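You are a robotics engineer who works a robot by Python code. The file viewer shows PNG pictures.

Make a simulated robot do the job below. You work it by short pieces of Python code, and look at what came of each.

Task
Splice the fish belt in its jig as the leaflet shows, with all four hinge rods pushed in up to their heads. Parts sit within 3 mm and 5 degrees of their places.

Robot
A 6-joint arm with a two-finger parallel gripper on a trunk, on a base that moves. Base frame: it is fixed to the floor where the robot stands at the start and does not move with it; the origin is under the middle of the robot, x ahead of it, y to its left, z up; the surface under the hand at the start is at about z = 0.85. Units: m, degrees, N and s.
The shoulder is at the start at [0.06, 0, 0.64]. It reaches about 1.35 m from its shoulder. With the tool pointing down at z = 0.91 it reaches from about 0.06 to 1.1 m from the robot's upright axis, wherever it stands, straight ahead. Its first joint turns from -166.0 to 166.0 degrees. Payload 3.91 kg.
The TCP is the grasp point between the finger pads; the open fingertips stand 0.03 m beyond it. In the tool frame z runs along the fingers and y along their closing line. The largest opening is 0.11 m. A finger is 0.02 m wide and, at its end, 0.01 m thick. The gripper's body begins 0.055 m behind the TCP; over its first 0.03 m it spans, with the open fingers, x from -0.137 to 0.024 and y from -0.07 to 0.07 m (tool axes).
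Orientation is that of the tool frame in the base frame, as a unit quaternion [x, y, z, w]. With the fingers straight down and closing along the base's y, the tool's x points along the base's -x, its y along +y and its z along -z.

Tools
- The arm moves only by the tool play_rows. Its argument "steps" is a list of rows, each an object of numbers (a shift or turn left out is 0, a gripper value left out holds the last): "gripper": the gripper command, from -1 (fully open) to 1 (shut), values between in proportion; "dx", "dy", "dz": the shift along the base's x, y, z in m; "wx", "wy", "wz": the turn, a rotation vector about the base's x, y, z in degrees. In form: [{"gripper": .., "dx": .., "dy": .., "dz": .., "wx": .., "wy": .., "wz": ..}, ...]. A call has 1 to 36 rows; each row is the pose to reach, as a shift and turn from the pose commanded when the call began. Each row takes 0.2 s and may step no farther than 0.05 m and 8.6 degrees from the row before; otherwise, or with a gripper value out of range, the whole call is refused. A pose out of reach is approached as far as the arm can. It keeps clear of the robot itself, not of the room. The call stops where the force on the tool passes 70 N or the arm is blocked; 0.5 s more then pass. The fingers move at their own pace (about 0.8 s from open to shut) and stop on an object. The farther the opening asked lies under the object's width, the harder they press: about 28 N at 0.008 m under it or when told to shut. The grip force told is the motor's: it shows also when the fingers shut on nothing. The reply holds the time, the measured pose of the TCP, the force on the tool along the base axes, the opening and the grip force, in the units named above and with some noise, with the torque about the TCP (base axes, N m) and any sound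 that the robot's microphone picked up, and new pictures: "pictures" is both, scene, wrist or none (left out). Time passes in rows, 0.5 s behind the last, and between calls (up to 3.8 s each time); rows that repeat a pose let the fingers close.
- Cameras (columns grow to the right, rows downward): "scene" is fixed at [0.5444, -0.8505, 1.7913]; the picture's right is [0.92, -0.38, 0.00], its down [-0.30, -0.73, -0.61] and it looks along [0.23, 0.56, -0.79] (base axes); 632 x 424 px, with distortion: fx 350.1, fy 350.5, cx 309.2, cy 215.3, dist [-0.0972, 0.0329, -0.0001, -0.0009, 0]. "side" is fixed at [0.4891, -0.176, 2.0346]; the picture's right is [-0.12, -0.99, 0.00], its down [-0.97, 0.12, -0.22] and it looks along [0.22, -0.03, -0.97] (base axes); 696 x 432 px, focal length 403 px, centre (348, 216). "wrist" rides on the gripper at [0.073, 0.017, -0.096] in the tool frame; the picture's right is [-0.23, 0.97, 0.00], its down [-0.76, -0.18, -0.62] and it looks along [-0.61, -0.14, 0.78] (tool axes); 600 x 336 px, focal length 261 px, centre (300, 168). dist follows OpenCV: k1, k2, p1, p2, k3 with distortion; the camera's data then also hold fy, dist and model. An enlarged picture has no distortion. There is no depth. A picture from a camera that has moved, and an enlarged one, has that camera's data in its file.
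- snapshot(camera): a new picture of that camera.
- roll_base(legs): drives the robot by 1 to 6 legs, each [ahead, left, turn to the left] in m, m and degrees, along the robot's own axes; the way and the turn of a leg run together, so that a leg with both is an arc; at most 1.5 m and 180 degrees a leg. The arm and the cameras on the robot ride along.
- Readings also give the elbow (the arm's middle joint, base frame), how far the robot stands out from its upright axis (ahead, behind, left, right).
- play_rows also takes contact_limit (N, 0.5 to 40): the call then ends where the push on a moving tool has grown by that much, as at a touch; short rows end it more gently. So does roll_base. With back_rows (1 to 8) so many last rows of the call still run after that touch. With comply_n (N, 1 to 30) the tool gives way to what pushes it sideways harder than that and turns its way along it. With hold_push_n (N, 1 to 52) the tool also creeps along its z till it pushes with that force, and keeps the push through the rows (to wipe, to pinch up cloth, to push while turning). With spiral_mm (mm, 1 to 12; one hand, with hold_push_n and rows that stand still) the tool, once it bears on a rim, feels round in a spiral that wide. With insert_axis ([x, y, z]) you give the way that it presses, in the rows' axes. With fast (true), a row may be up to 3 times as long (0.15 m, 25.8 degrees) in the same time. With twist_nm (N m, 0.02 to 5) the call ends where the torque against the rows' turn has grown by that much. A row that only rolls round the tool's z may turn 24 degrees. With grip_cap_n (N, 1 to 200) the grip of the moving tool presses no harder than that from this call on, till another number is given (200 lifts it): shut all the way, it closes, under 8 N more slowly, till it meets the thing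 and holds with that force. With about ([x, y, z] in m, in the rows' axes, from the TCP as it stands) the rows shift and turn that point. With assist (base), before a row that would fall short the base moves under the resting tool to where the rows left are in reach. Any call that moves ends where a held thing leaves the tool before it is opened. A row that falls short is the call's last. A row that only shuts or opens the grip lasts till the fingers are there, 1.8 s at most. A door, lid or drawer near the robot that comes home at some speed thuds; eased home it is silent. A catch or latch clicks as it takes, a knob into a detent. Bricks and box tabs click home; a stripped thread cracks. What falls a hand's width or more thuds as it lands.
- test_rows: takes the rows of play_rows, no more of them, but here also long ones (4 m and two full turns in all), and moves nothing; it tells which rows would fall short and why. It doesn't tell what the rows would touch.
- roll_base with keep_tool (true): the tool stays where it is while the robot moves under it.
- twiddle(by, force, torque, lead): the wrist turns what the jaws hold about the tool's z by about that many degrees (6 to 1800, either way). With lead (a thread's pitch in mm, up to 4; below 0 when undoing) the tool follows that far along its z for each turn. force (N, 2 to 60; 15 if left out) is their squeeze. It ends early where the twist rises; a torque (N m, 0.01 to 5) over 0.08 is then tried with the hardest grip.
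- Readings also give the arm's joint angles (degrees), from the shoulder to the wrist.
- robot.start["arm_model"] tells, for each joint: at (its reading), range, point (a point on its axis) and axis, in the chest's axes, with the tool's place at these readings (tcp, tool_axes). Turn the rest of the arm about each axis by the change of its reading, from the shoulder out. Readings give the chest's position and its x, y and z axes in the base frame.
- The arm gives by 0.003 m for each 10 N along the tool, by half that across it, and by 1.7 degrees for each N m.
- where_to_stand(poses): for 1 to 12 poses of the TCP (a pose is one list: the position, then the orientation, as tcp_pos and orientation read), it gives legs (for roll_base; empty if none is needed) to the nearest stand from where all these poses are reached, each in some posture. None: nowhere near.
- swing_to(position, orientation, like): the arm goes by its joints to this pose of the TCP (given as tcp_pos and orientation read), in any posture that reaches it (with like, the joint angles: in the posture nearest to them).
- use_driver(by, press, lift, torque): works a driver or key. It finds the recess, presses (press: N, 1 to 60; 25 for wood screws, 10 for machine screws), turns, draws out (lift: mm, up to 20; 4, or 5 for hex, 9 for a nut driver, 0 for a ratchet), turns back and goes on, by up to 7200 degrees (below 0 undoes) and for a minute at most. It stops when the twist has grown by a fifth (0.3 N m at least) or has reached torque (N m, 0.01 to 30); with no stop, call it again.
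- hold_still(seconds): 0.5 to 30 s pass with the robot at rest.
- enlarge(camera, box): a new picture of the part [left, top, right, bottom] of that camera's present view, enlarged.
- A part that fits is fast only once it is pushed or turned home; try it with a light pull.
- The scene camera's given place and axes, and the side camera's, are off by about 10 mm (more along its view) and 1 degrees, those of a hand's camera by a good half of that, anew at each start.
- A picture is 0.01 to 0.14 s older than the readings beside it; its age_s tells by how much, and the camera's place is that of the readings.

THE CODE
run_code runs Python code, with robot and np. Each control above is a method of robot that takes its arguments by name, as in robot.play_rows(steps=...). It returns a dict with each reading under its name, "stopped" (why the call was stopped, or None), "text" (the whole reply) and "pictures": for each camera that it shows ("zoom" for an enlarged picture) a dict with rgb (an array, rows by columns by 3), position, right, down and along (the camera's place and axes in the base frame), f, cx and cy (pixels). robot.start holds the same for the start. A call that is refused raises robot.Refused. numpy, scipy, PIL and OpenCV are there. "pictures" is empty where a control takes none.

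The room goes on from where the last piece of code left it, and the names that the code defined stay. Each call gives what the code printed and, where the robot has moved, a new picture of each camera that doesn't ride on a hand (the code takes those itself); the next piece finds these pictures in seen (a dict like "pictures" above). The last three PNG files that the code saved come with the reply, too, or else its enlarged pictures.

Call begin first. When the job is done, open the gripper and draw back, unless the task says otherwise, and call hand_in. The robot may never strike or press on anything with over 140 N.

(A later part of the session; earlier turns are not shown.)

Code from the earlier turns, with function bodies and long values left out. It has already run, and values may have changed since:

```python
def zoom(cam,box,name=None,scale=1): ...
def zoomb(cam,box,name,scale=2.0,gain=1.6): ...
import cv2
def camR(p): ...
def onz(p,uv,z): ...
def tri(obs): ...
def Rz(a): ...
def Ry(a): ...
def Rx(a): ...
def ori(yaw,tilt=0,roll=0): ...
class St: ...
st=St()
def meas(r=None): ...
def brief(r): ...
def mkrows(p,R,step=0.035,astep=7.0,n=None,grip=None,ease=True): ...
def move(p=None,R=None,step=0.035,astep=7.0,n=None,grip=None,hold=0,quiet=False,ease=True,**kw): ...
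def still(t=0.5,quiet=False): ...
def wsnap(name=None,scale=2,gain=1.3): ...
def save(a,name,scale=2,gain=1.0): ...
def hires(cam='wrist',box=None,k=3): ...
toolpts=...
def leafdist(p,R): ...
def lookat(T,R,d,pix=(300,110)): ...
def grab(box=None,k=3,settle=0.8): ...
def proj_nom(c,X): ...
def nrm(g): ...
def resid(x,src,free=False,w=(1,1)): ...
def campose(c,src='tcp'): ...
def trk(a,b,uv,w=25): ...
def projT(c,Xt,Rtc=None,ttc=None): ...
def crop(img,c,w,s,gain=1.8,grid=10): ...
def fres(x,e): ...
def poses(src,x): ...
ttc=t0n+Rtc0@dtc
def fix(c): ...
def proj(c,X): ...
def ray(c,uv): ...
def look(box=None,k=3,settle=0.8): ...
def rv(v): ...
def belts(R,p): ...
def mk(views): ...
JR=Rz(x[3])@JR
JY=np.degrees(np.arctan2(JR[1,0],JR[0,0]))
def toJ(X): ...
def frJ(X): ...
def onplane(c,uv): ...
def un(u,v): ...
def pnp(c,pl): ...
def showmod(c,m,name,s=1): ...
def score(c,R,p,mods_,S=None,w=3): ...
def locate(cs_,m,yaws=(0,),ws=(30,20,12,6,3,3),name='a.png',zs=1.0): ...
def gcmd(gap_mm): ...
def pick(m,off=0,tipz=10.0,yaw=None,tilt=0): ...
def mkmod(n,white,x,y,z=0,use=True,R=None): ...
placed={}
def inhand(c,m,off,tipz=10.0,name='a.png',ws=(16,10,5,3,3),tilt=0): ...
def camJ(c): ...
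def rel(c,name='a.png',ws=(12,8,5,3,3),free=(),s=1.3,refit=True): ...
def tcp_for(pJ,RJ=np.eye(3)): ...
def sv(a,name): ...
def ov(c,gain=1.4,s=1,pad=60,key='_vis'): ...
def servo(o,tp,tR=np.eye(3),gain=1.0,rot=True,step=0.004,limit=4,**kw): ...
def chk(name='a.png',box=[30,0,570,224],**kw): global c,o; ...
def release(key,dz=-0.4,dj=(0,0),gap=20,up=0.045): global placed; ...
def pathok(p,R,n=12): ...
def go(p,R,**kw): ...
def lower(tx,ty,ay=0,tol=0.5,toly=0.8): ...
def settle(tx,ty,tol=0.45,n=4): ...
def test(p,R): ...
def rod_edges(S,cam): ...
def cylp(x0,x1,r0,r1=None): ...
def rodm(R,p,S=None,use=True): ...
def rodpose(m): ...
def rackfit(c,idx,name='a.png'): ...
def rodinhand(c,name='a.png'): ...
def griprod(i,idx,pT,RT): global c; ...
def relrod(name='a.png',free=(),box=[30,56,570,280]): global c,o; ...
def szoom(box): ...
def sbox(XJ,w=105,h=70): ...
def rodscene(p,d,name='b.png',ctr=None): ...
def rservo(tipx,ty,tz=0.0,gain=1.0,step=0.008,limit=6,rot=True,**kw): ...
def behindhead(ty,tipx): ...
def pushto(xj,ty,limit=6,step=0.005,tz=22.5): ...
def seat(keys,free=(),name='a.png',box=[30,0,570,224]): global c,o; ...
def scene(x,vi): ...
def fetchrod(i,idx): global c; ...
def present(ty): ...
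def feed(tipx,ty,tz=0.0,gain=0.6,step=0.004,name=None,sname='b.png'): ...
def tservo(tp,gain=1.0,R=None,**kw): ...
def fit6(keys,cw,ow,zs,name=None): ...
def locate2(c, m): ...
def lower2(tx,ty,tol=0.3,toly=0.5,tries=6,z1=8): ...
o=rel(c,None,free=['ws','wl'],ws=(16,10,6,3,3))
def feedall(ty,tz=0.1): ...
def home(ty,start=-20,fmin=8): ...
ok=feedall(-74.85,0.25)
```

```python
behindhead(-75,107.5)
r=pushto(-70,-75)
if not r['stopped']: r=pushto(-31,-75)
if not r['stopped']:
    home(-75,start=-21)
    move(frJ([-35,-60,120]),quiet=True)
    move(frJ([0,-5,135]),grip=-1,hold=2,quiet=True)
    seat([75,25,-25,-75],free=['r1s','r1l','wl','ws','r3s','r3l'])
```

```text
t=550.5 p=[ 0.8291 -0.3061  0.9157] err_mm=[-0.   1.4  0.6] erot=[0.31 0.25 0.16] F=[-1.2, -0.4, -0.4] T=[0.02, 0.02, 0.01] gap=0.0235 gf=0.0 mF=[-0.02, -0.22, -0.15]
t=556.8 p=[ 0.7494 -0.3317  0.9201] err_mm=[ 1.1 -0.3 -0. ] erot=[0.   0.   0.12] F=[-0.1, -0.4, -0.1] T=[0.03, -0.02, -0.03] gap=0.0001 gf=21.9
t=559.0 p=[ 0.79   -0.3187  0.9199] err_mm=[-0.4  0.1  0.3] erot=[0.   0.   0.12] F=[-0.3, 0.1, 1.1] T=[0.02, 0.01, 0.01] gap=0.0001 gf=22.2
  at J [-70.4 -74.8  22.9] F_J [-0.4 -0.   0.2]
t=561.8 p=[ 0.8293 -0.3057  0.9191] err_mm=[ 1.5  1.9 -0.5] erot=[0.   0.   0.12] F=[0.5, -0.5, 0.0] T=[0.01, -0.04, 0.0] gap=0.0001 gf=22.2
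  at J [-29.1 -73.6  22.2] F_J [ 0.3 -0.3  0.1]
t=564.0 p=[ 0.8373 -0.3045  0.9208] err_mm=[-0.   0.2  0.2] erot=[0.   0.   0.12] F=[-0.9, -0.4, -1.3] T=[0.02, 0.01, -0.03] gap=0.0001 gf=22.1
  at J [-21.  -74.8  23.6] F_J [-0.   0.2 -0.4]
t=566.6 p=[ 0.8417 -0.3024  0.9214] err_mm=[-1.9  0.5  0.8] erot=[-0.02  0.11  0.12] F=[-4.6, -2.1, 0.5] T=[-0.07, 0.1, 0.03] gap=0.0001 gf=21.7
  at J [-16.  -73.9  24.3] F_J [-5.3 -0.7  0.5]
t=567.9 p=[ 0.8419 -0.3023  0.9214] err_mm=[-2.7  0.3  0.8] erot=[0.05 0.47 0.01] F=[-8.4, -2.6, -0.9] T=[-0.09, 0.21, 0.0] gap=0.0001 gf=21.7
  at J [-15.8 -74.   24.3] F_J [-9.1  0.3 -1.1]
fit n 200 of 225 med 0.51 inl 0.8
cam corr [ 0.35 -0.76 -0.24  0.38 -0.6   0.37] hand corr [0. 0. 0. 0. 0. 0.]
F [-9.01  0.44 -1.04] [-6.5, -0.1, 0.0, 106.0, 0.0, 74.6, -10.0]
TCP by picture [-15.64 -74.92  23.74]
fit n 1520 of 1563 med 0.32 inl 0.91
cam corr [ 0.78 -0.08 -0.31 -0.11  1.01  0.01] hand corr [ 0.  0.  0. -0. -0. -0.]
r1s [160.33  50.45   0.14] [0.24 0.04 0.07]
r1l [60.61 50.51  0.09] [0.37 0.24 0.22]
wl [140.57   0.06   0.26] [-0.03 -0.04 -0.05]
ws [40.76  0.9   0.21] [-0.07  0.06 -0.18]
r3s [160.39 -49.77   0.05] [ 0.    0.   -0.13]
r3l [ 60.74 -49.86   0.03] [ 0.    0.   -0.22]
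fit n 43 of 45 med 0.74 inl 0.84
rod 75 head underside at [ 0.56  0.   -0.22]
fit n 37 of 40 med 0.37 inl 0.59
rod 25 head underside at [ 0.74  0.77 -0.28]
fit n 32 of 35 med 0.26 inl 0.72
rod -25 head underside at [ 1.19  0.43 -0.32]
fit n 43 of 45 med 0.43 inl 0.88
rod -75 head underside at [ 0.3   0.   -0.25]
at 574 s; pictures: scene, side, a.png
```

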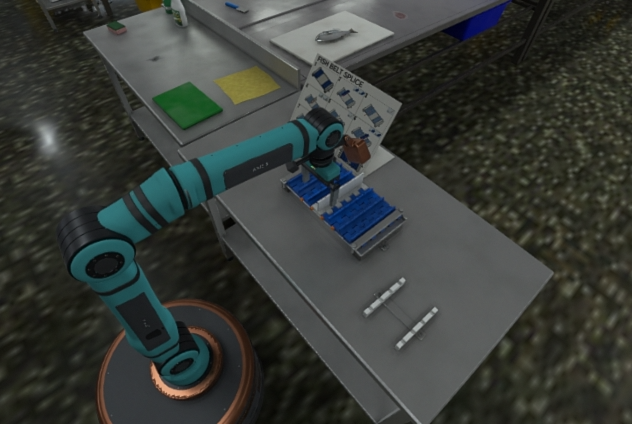

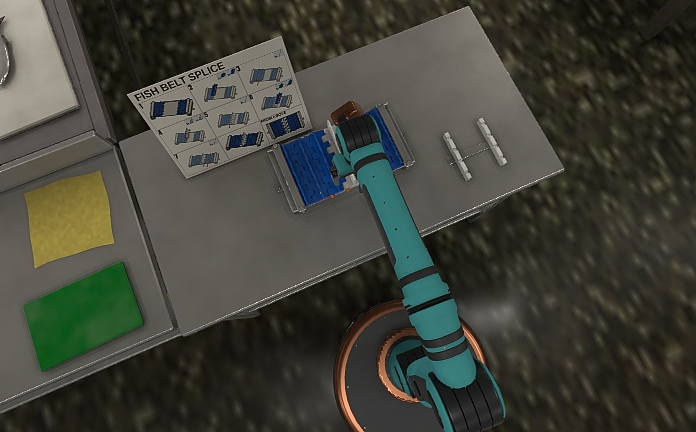

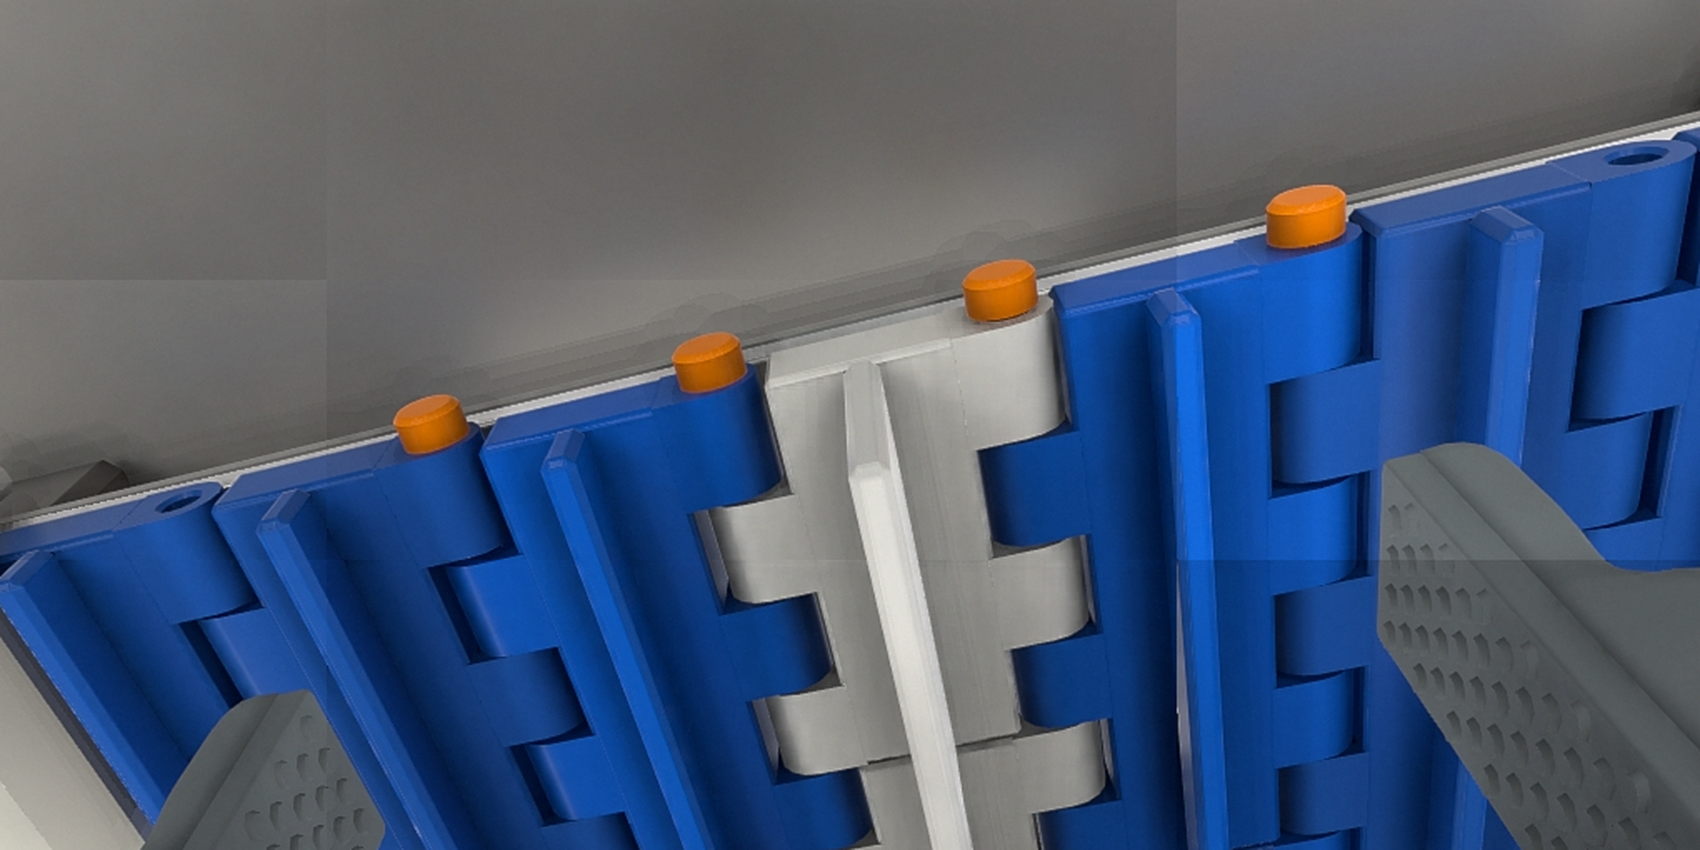

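```python
def headviews():
    ims=[]
    for y in(75,25,-25,-75):
        R=ori(JY+13,-12); cam=frJ([-1,y,190]); p=cam-R@ttc
        move(p,R,quiet=True); r=still(0.8,quiet=True)
        c0=robot.snapshot(camera='wrist')['pictures']['wrist']; c0=dict(c0); c0['tcp']=np.array(r['tcp_pos']); c0['q']=np.array(r['orientation']); fix(c0)
        uv=proj(c0,frJ([0,y,0])); z=zoom('wrist',[float(uv[0]-50),float(max(0,uv[1]-28)),float(uv[0]+50),float(max(0,uv[1]-28)+56)])
        z=dict(z); z['R']=c0['R']; z['p']=c0['p']; u=proj(z,frJ([0,y,0]))
        a=cv2.getRectSubPix(z['rgb'],(210,160),(float(u[0]),float(u[1]))); ims.append(cv2.resize(a,None,fx=4,fy=4,interpolation=cv2.INTER_CUBIC))
    print('px per mm in crop',z['f']/190*4)
    save(np.vstack([np.hstack(ims[:2]),np.hstack(ims[2:])]),'a.png',1,1.4)
print(toJ(frJ([-1,75,190])-ori(JY+13,-12)@ttc),leafdist(frJ([-1,75,190])-ori(JY+13,-12)@ttc,ori(JY+13,-12)))
for y in (75,25,-25,-75):
    R=ori(JY+13,-12); p=frJ([-1,y,190])-R@ttc; print(toJ(p+toolpts@R.T)[:,2].min())
```

```text
[50.2025 71.5988 87.0634] (np.float64(0.10536238510698716), np.float64(0.9527488068000716))
55.6398089243487
55.6398089243487
55.6398089243487
55.6398089243487
at 574 s; pictures: none, as the robot has not moved
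```

```python
def headviews(hz=220):
    ims=[]
    for y in(75,25,-25,-75):
        R=ori(JY+13,-12); p=frJ([-1,y,hz])-R@ttc
        go(p,R,quiet=True); r=still(0.8,quiet=True)
        c0=dict(robot.snapshot(camera='wrist')['pictures']['wrist']); c0['tcp']=np.array(r['tcp_pos']); c0['q']=np.array(r['orientation']); fix(c0)
        uv=proj(c0,frJ([0,y,0])); z=dict(zoom('wrist',[float(uv[0]-50),float(max(0,uv[1]-28)),float(uv[0]+50),float(max(0,uv[1]-28)+56)]))
        z['R']=c0['R']; z['p']=c0['p']; u=proj(z,frJ([0,y,0]))
        a=cv2.getRectSubPix(z['rgb'],(200,140),(float(u[0]),float(u[1]))); ims.append(cv2.resize(a,None,fx=4,fy=4,interpolation=cv2.INTER_CUBIC))
    print('px per mm in crop',z['f']/hz*4)
    save(np.vstack([np.hstack(ims[:2]),np.hstack(ims[2:])]),'a.png',1,1.4)
headviews()
```

```text
px per mm in crop 28.46909090909091
at 583 s; pictures: scene, side, a.png
```

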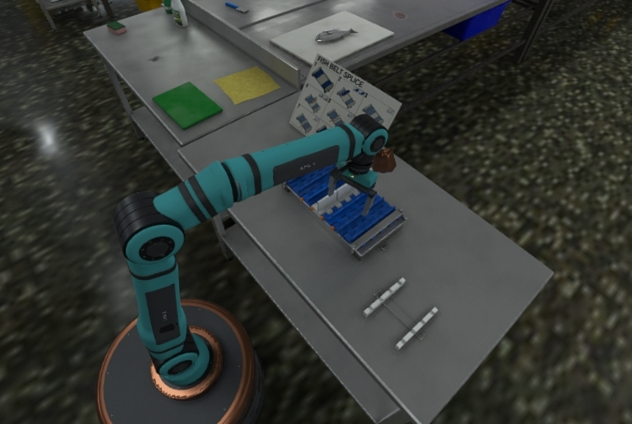

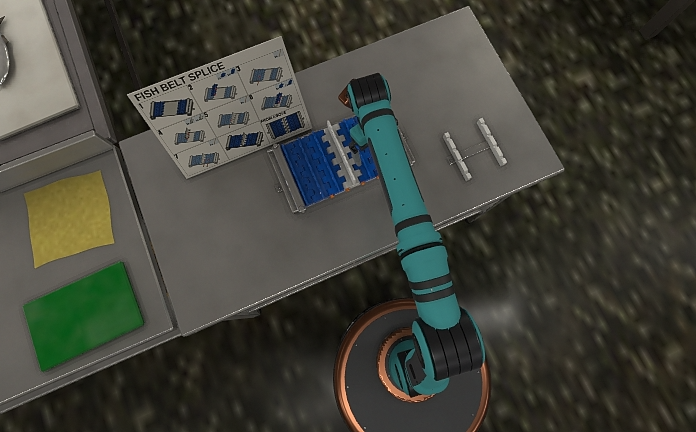

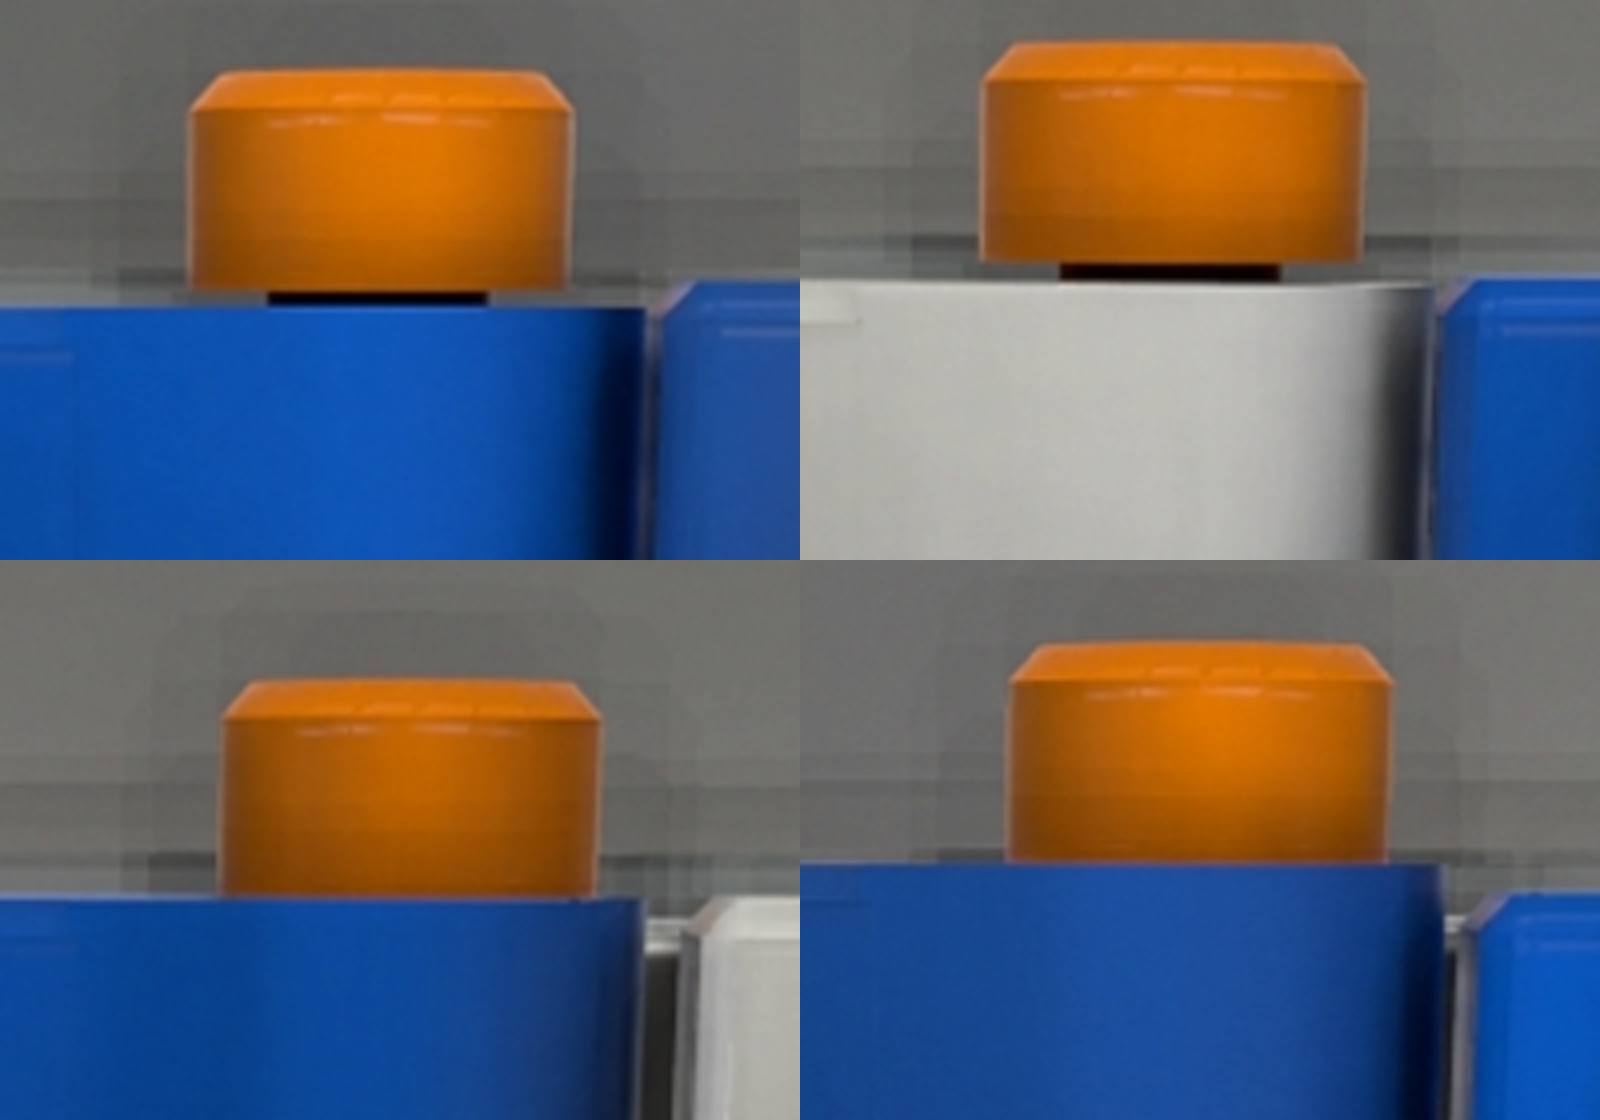

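```python
placed['rod4']=rodm(np.eye(3),[0.3,-75,-0.3],use=False)
go(frJ([-30,0,140]),ori(JY,0),quiet=True); move(grip=1,hold=3,quiet=True)
def repress(ty,xt):
    move(frJ([-32,ty,100]),ori(JY,0),quiet=True)
    r=move(frJ([-28,ty,23.5]),step=0.015,contact_limit=5); assert not r['stopped']
    move(frJ([-18,ty,23.5]),step=0.003,contact_limit=4,quiet=True)
    for i in range(5):
        relrod(None); e=xt-o['pT'][0]; print('TCP',o['pT'].round(2))
        if e<0.12 or (JR.T@st.last['mean force'])[0]<-2.5: break
        move(st.p+JR@[(0.75*e if e>1.5 else e+0.05)/1000,0,0],step=0.0008,contact_limit=5,ease=False,quiet=True)
    move(st.p+JR@[-0.015,0,0],step=0.006,quiet=True)
    move(frJ([-32,ty,100]),quiet=True)
repress(25,-14.5)
repress(75,-14.6)
move(frJ([-10,60,135]),grip=-1,hold=2,quiet=True)
headviews()
```

```text
t=591.8 p=[ 0.8016 -0.2114  0.9217] err_mm=[-0.3 -0.4  1.1] erot=[ 0.1   0.13 -0.12] F=[-0.4, -0.1, -0.8] T=[-0.02, 0.0, 0.07] gap=0.0001 gf=20.6
fit n 316 of 341 med 0.65 inl 0.77
cam corr [-0.06 -0.09 -0.44  2.39  0.05  1.51] hand corr [0. 0. 0. 0. 0. 0.]
F [-0.04 -0.11  0.06] [-16.3, -1.5, 0.0, 107.4, 0.1, 74.0, 0.0]
TCP [-18.64  24.67  23.49]
fit n 367 of 395 med 0.61 inl 0.78
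cam corr [ 0.73 -0.22 -0.02  2.19 -0.02  1.43] hand corr [0. 0. 0. 0. 0. 0.]
F [-0.13 -0.05  0.11] [-16.3, -1.2, 0.0, 107.0, 0.1, 74.1, -0.1]
TCP [-14.85  24.59  23.88]
fit n 366 of 395 med 0.61 inl 0.8
cam corr [ 0.74 -0.2  -0.01  2.16 -0.02  1.38] hand corr [0. 0. 0. 0. 0. 0.]
F [ 0.18 -0.23 -0.15] [-16.3, -1.2, 0.0, 107.0, 0.1, 74.1, -0.1]
TCP [-14.84  24.6   23.9 ]
fit n 364 of 395 med 0.62 inl 0.78
cam corr [ 0.73 -0.22 -0.01  2.17 -0.05  1.41] hand corr [0. 0. 0. 0. 0. 0.]
F [0.04 0.14 0.14] [-16.3, -1.2, 0.0, 107.0, 0.1, 74.1, -0.1]
TCP [-14.84  24.58  23.9 ]
fit n 367 of 398 med 0.6 inl 0.78
cam corr [ 0.71 -0.2  -0.09  2.1  -0.17  1.34] hand corr [0. 0. 0. 0. 0. 0.]
F [-0.28 -0.31  0.11] [-16.2, -1.1, 0.0, 107.0, 0.1, 74.1, -0.1]
TCP [-14.49  24.02  23.63]
t=607.6 p=[ 0.789  -0.1624  0.9197] err_mm=[ 1.4  0.7 -0.9] erot=[0.1  0.13 0.01] F=[0.0, 1.0, 0.5] T=[0.01, -0.04, 0.04] gap=0.0001 gf=20.7
fit n 264 of 282 med 0.59 inl 0.75
cam corr [-0.6   0.4   0.17  1.32 -0.56 -0.48] hand corr [0. 0. 0. 0. 0. 0.]
F [ 0.32  0.51 -0.02] [-21.2, -1.3, 0.0, 107.1, 0.1, 74.1, 4.9]
TCP [-18.18  74.29  24.17]
fit n 265 of 285 med 0.63 inl 0.75
cam corr [-0.43 -0.33 -0.64  2.11 -0.15  0.12] hand corr [0. 0. 0. 0. 0. 0.]
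F [-0.25  0.27 -0.02] [-21.2, -1.1, 0.0, 107.0, 0.1, 74.1, 4.9]
TCP [-16.54  74.13  23.52]
fit n 280 of 300 med 0.6 inl 0.74
cam corr [-0.27 -0.26  0.13  1.28 -0.52  0.18] hand corr [0. 0. 0. 0. 0. 0.]
F [-1.09  0.17  0.05] [-21.2, -1.0, 0.0, 106.8, 0.1, 74.2, 4.8]
TCP [-15.26  74.11  24.12]
t=614.4 p=[ 0.8004 -0.1608  0.9208] err_mm=[0. 0. 0.] erot=[0. 0. 0.] F=[-0.3, -0.1, -0.7] T=[-0.02, -0.02, 0.03] gap=0.0001 gf=21.0 STOP:stopped in row 1: the force on the tool changed by as much as was asked; the commanded pose now lies on the row's line, as far along as the tool got
fit n 276 of 298 med 0.68 inl 0.76
cam corr [-0.21 -0.34  0.12  1.52 -0.34  0.38] hand corr [0. 0. 0. 0. 0. 0.]
F [-0.93  0.1   0.26] [-21.2, -1.0, 0.0, 106.8, 0.1, 74.1, 4.8]
TCP [-15.21  73.93  23.63]
fit n 282 of 297 med 0.63 inl 0.74
cam corr [-0.27 -0.18  0.06  1.06 -0.58  0.33] hand corr [0. 0. 0. 0. 0. 0.]
F [-4.37 -0.71  0.41] [-21.2, -0.9, 0.0, 106.8, 0.1, 74.2, 4.9]
TCP [-15.11  74.05  23.57]
px per mm in crop 28.46909090909091
at 629 s; pictures: scene, side, a.png
```

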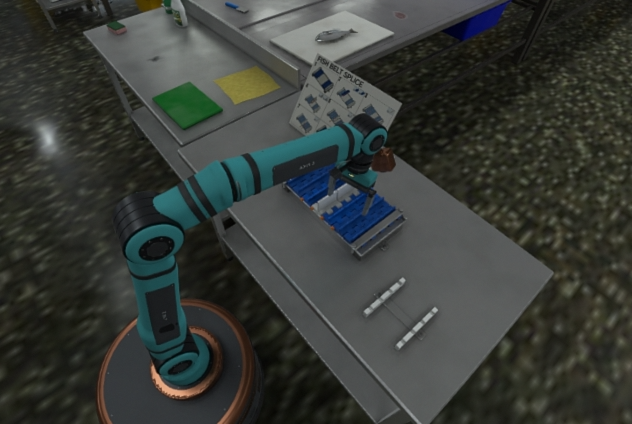

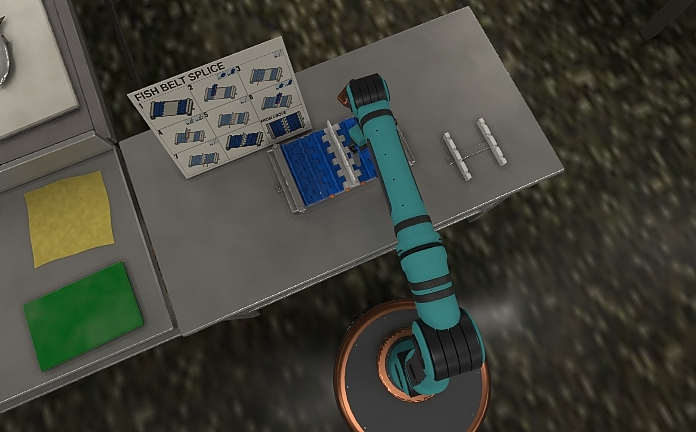

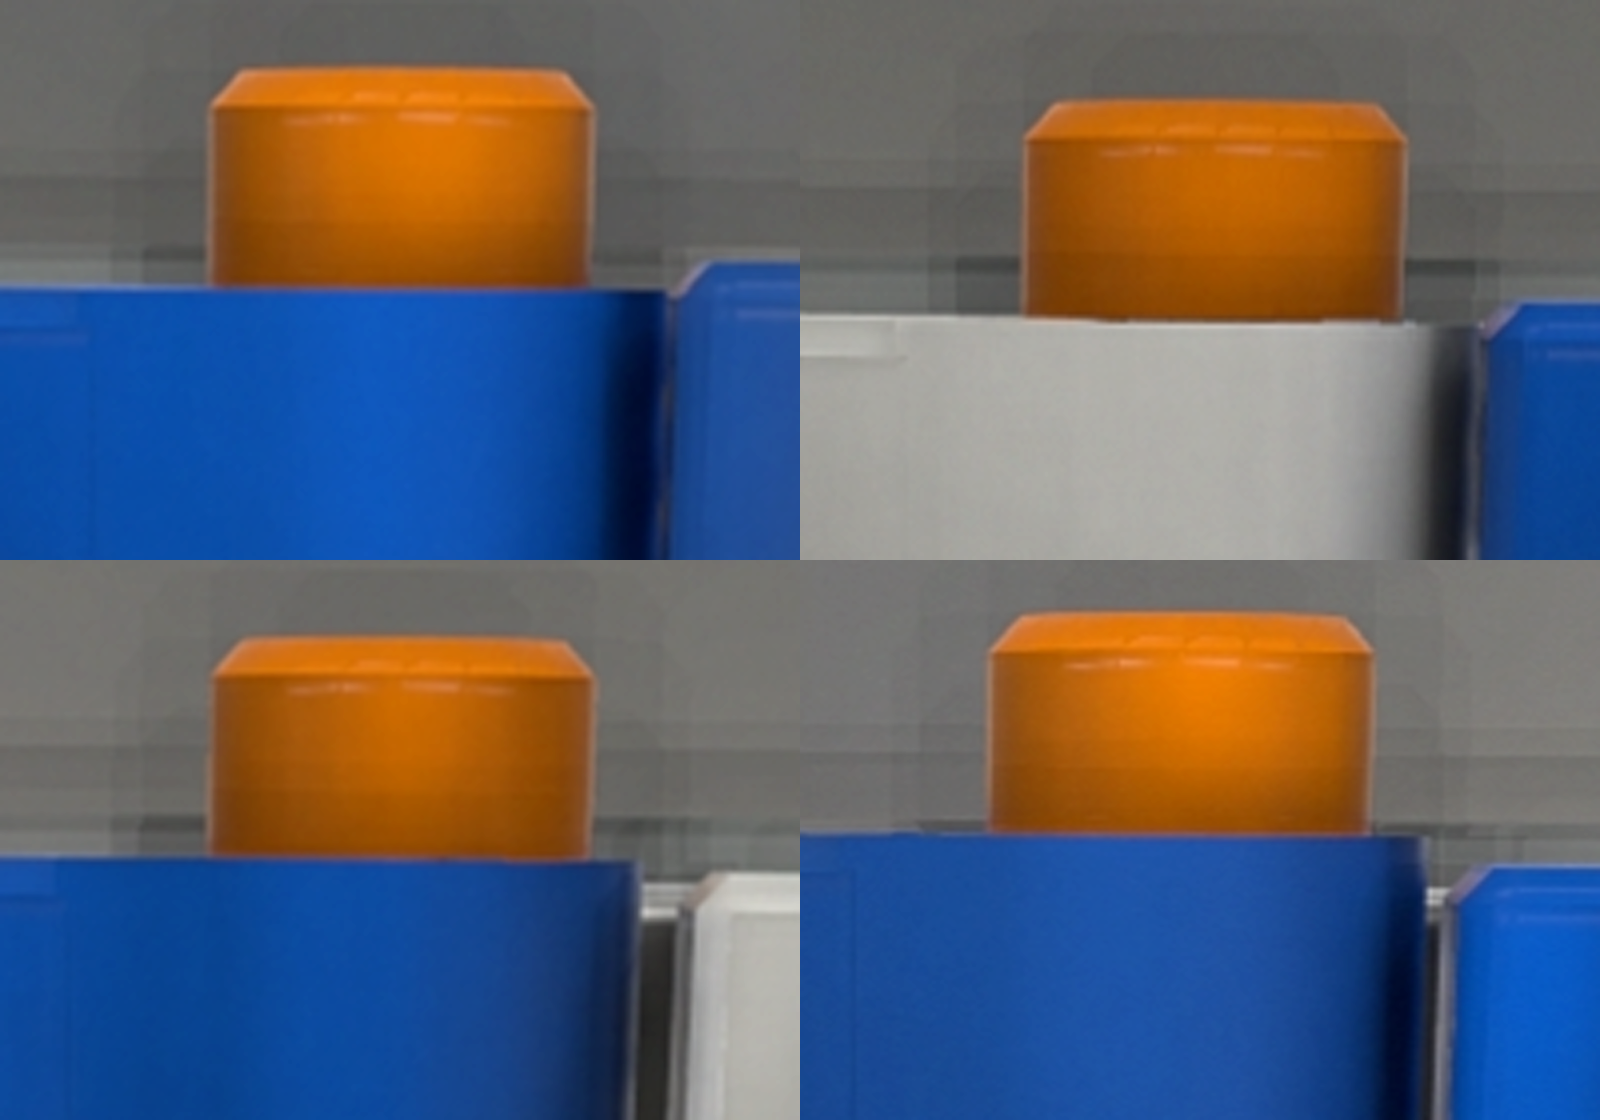

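```python
go(frJ([25,-5,150]),ori(JY,0),quiet=True)
for k_ in('rod1','rod2','rod3','rod4'): placed[k_]['p'][0]=1.2
c=look([0,0,600,224]); o=rel(c,None,free=['r1s','r1l','wl','ws','r3s','r3l']); cw,ow=c,o
go(frJ([-40,0,230]),ori(JY,0),quiet=True)
go([0.62,0.12,1.15],ori(JY+15,0),grip=-1); still(2)
fit6(['r1s','r1l','wl','ws','r3s','r3l'],cw,ow,[szoom(sbox([100,0,0],120,80))])
zoomb('side',[255,92,425,215],'a.png',2,1.4)
zoomb('scene',[275,135,420,262],'b.png',2,1.4)
```

```text
fit n 1751 of 1795 med 0.36 inl 0.88
cam corr [-0.09 -0.39 -0.25  0.85  0.16  0.22] hand corr [ 0.  0. -0.  0.  0. -0.]
r1s [160.66  50.5   -0.11] [0.24 0.04 0.2 ]
r1l [60.65 50.48  0.16] [0.37 0.24 0.15]
wl [140.6    0.08   0.31] [-0.03 -0.04  0.  ]
ws [41.07  0.8   0.36] [-0.07  0.06 -0.34]
r3s [160.45 -49.86   0.03] [ 0.    0.   -0.48]
r3l [ 60.67 -49.88   0.16] [ 0.    0.   -0.17]
t=635.6 p=[0.6221 0.1212 1.1518] err_mm=[2.1 1.2 1.8] erot=[ 0.24 -0.41  0.12] F=[-0.4, 0.0, 0.1] T=[0.01, 0.0, 0.01] gap=0.1101 gf=0.2
t=637.6 p=[0.6221 0.1212 1.1518] err_mm=[2.1 1.2 1.8] erot=[ 0.24 -0.41  0.12] F=[0.4, 0.0, -0.1] T=[0.01, 0.03, -0.02] gap=0.1101 gf=0.0 mF=[0.13, 0.09, -0.09]
fit n 3446 of 3622 med 0.31 inl 0.96
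r1s [160.75  50.54  -0.18] [0.3  0.07 0.24]
r1l [60.69 50.5   0.05] [0.42 0.15 0.12]
wl [141.     0.03  -0.22] [ 0.06 -0.11  0.04]
ws [41.24  0.78 -0.11] [ 0.06 -0.09 -0.33]
r3s [160.45 -49.92  -0.02] [-0.36  0.16 -0.49]
r3l [ 60.74 -50.06  -0.  ] [-0.34  0.07 -0.11]
[-0.0091 -0.0123  0.0045 -0.103  -0.027   0.2329]
at 638 s; pictures: scene, side, a.png, b.png
```

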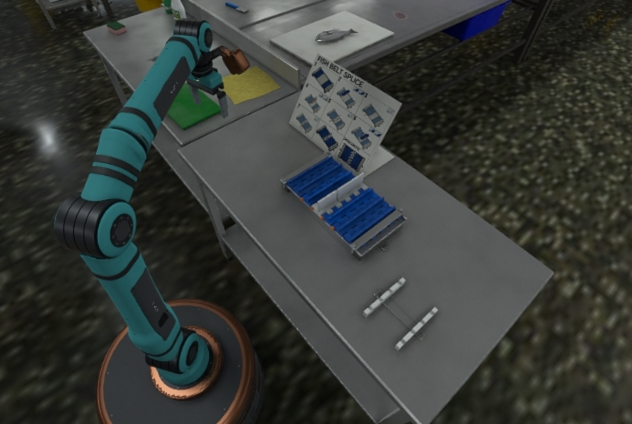

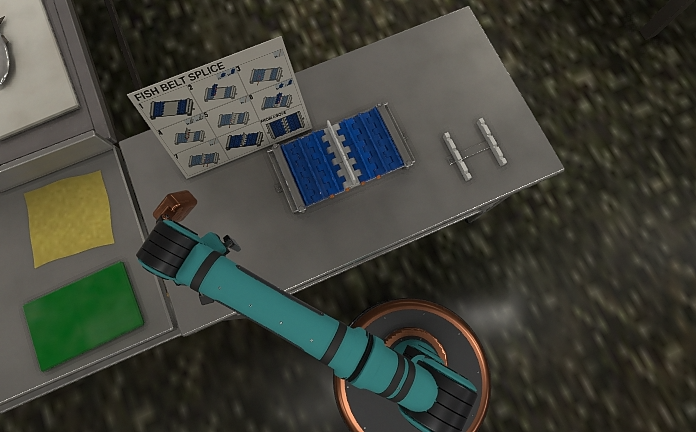

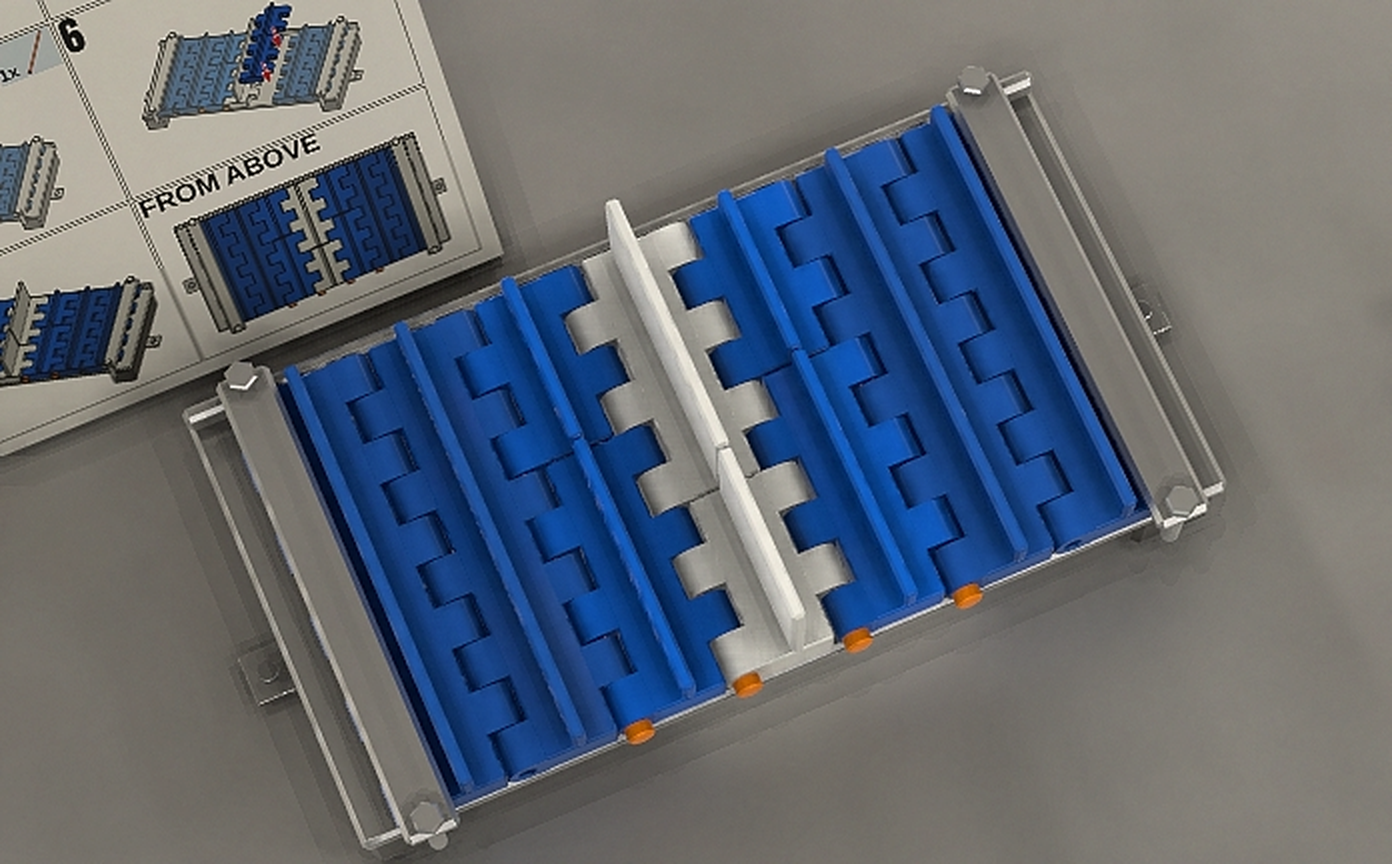

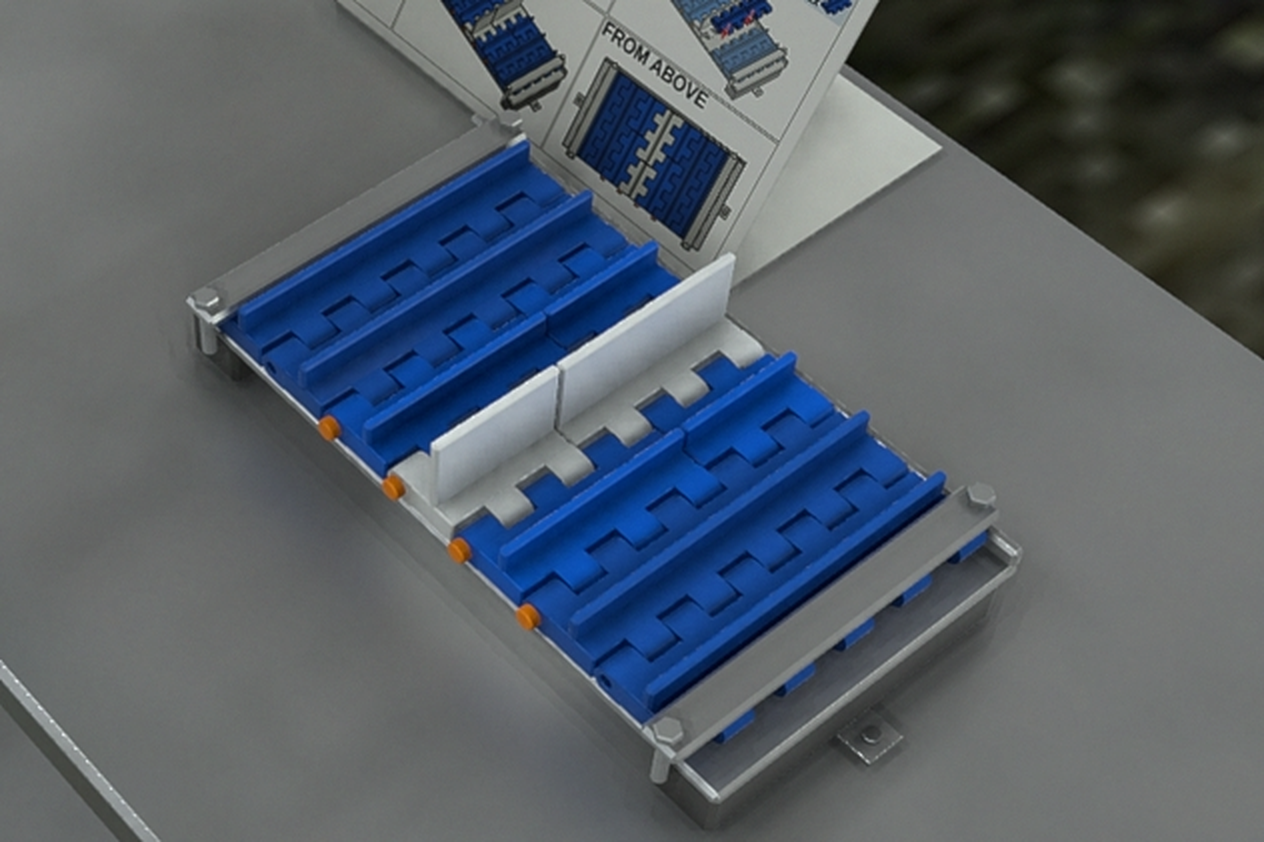

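Request:
hand_in()

```text
Handed in.
```

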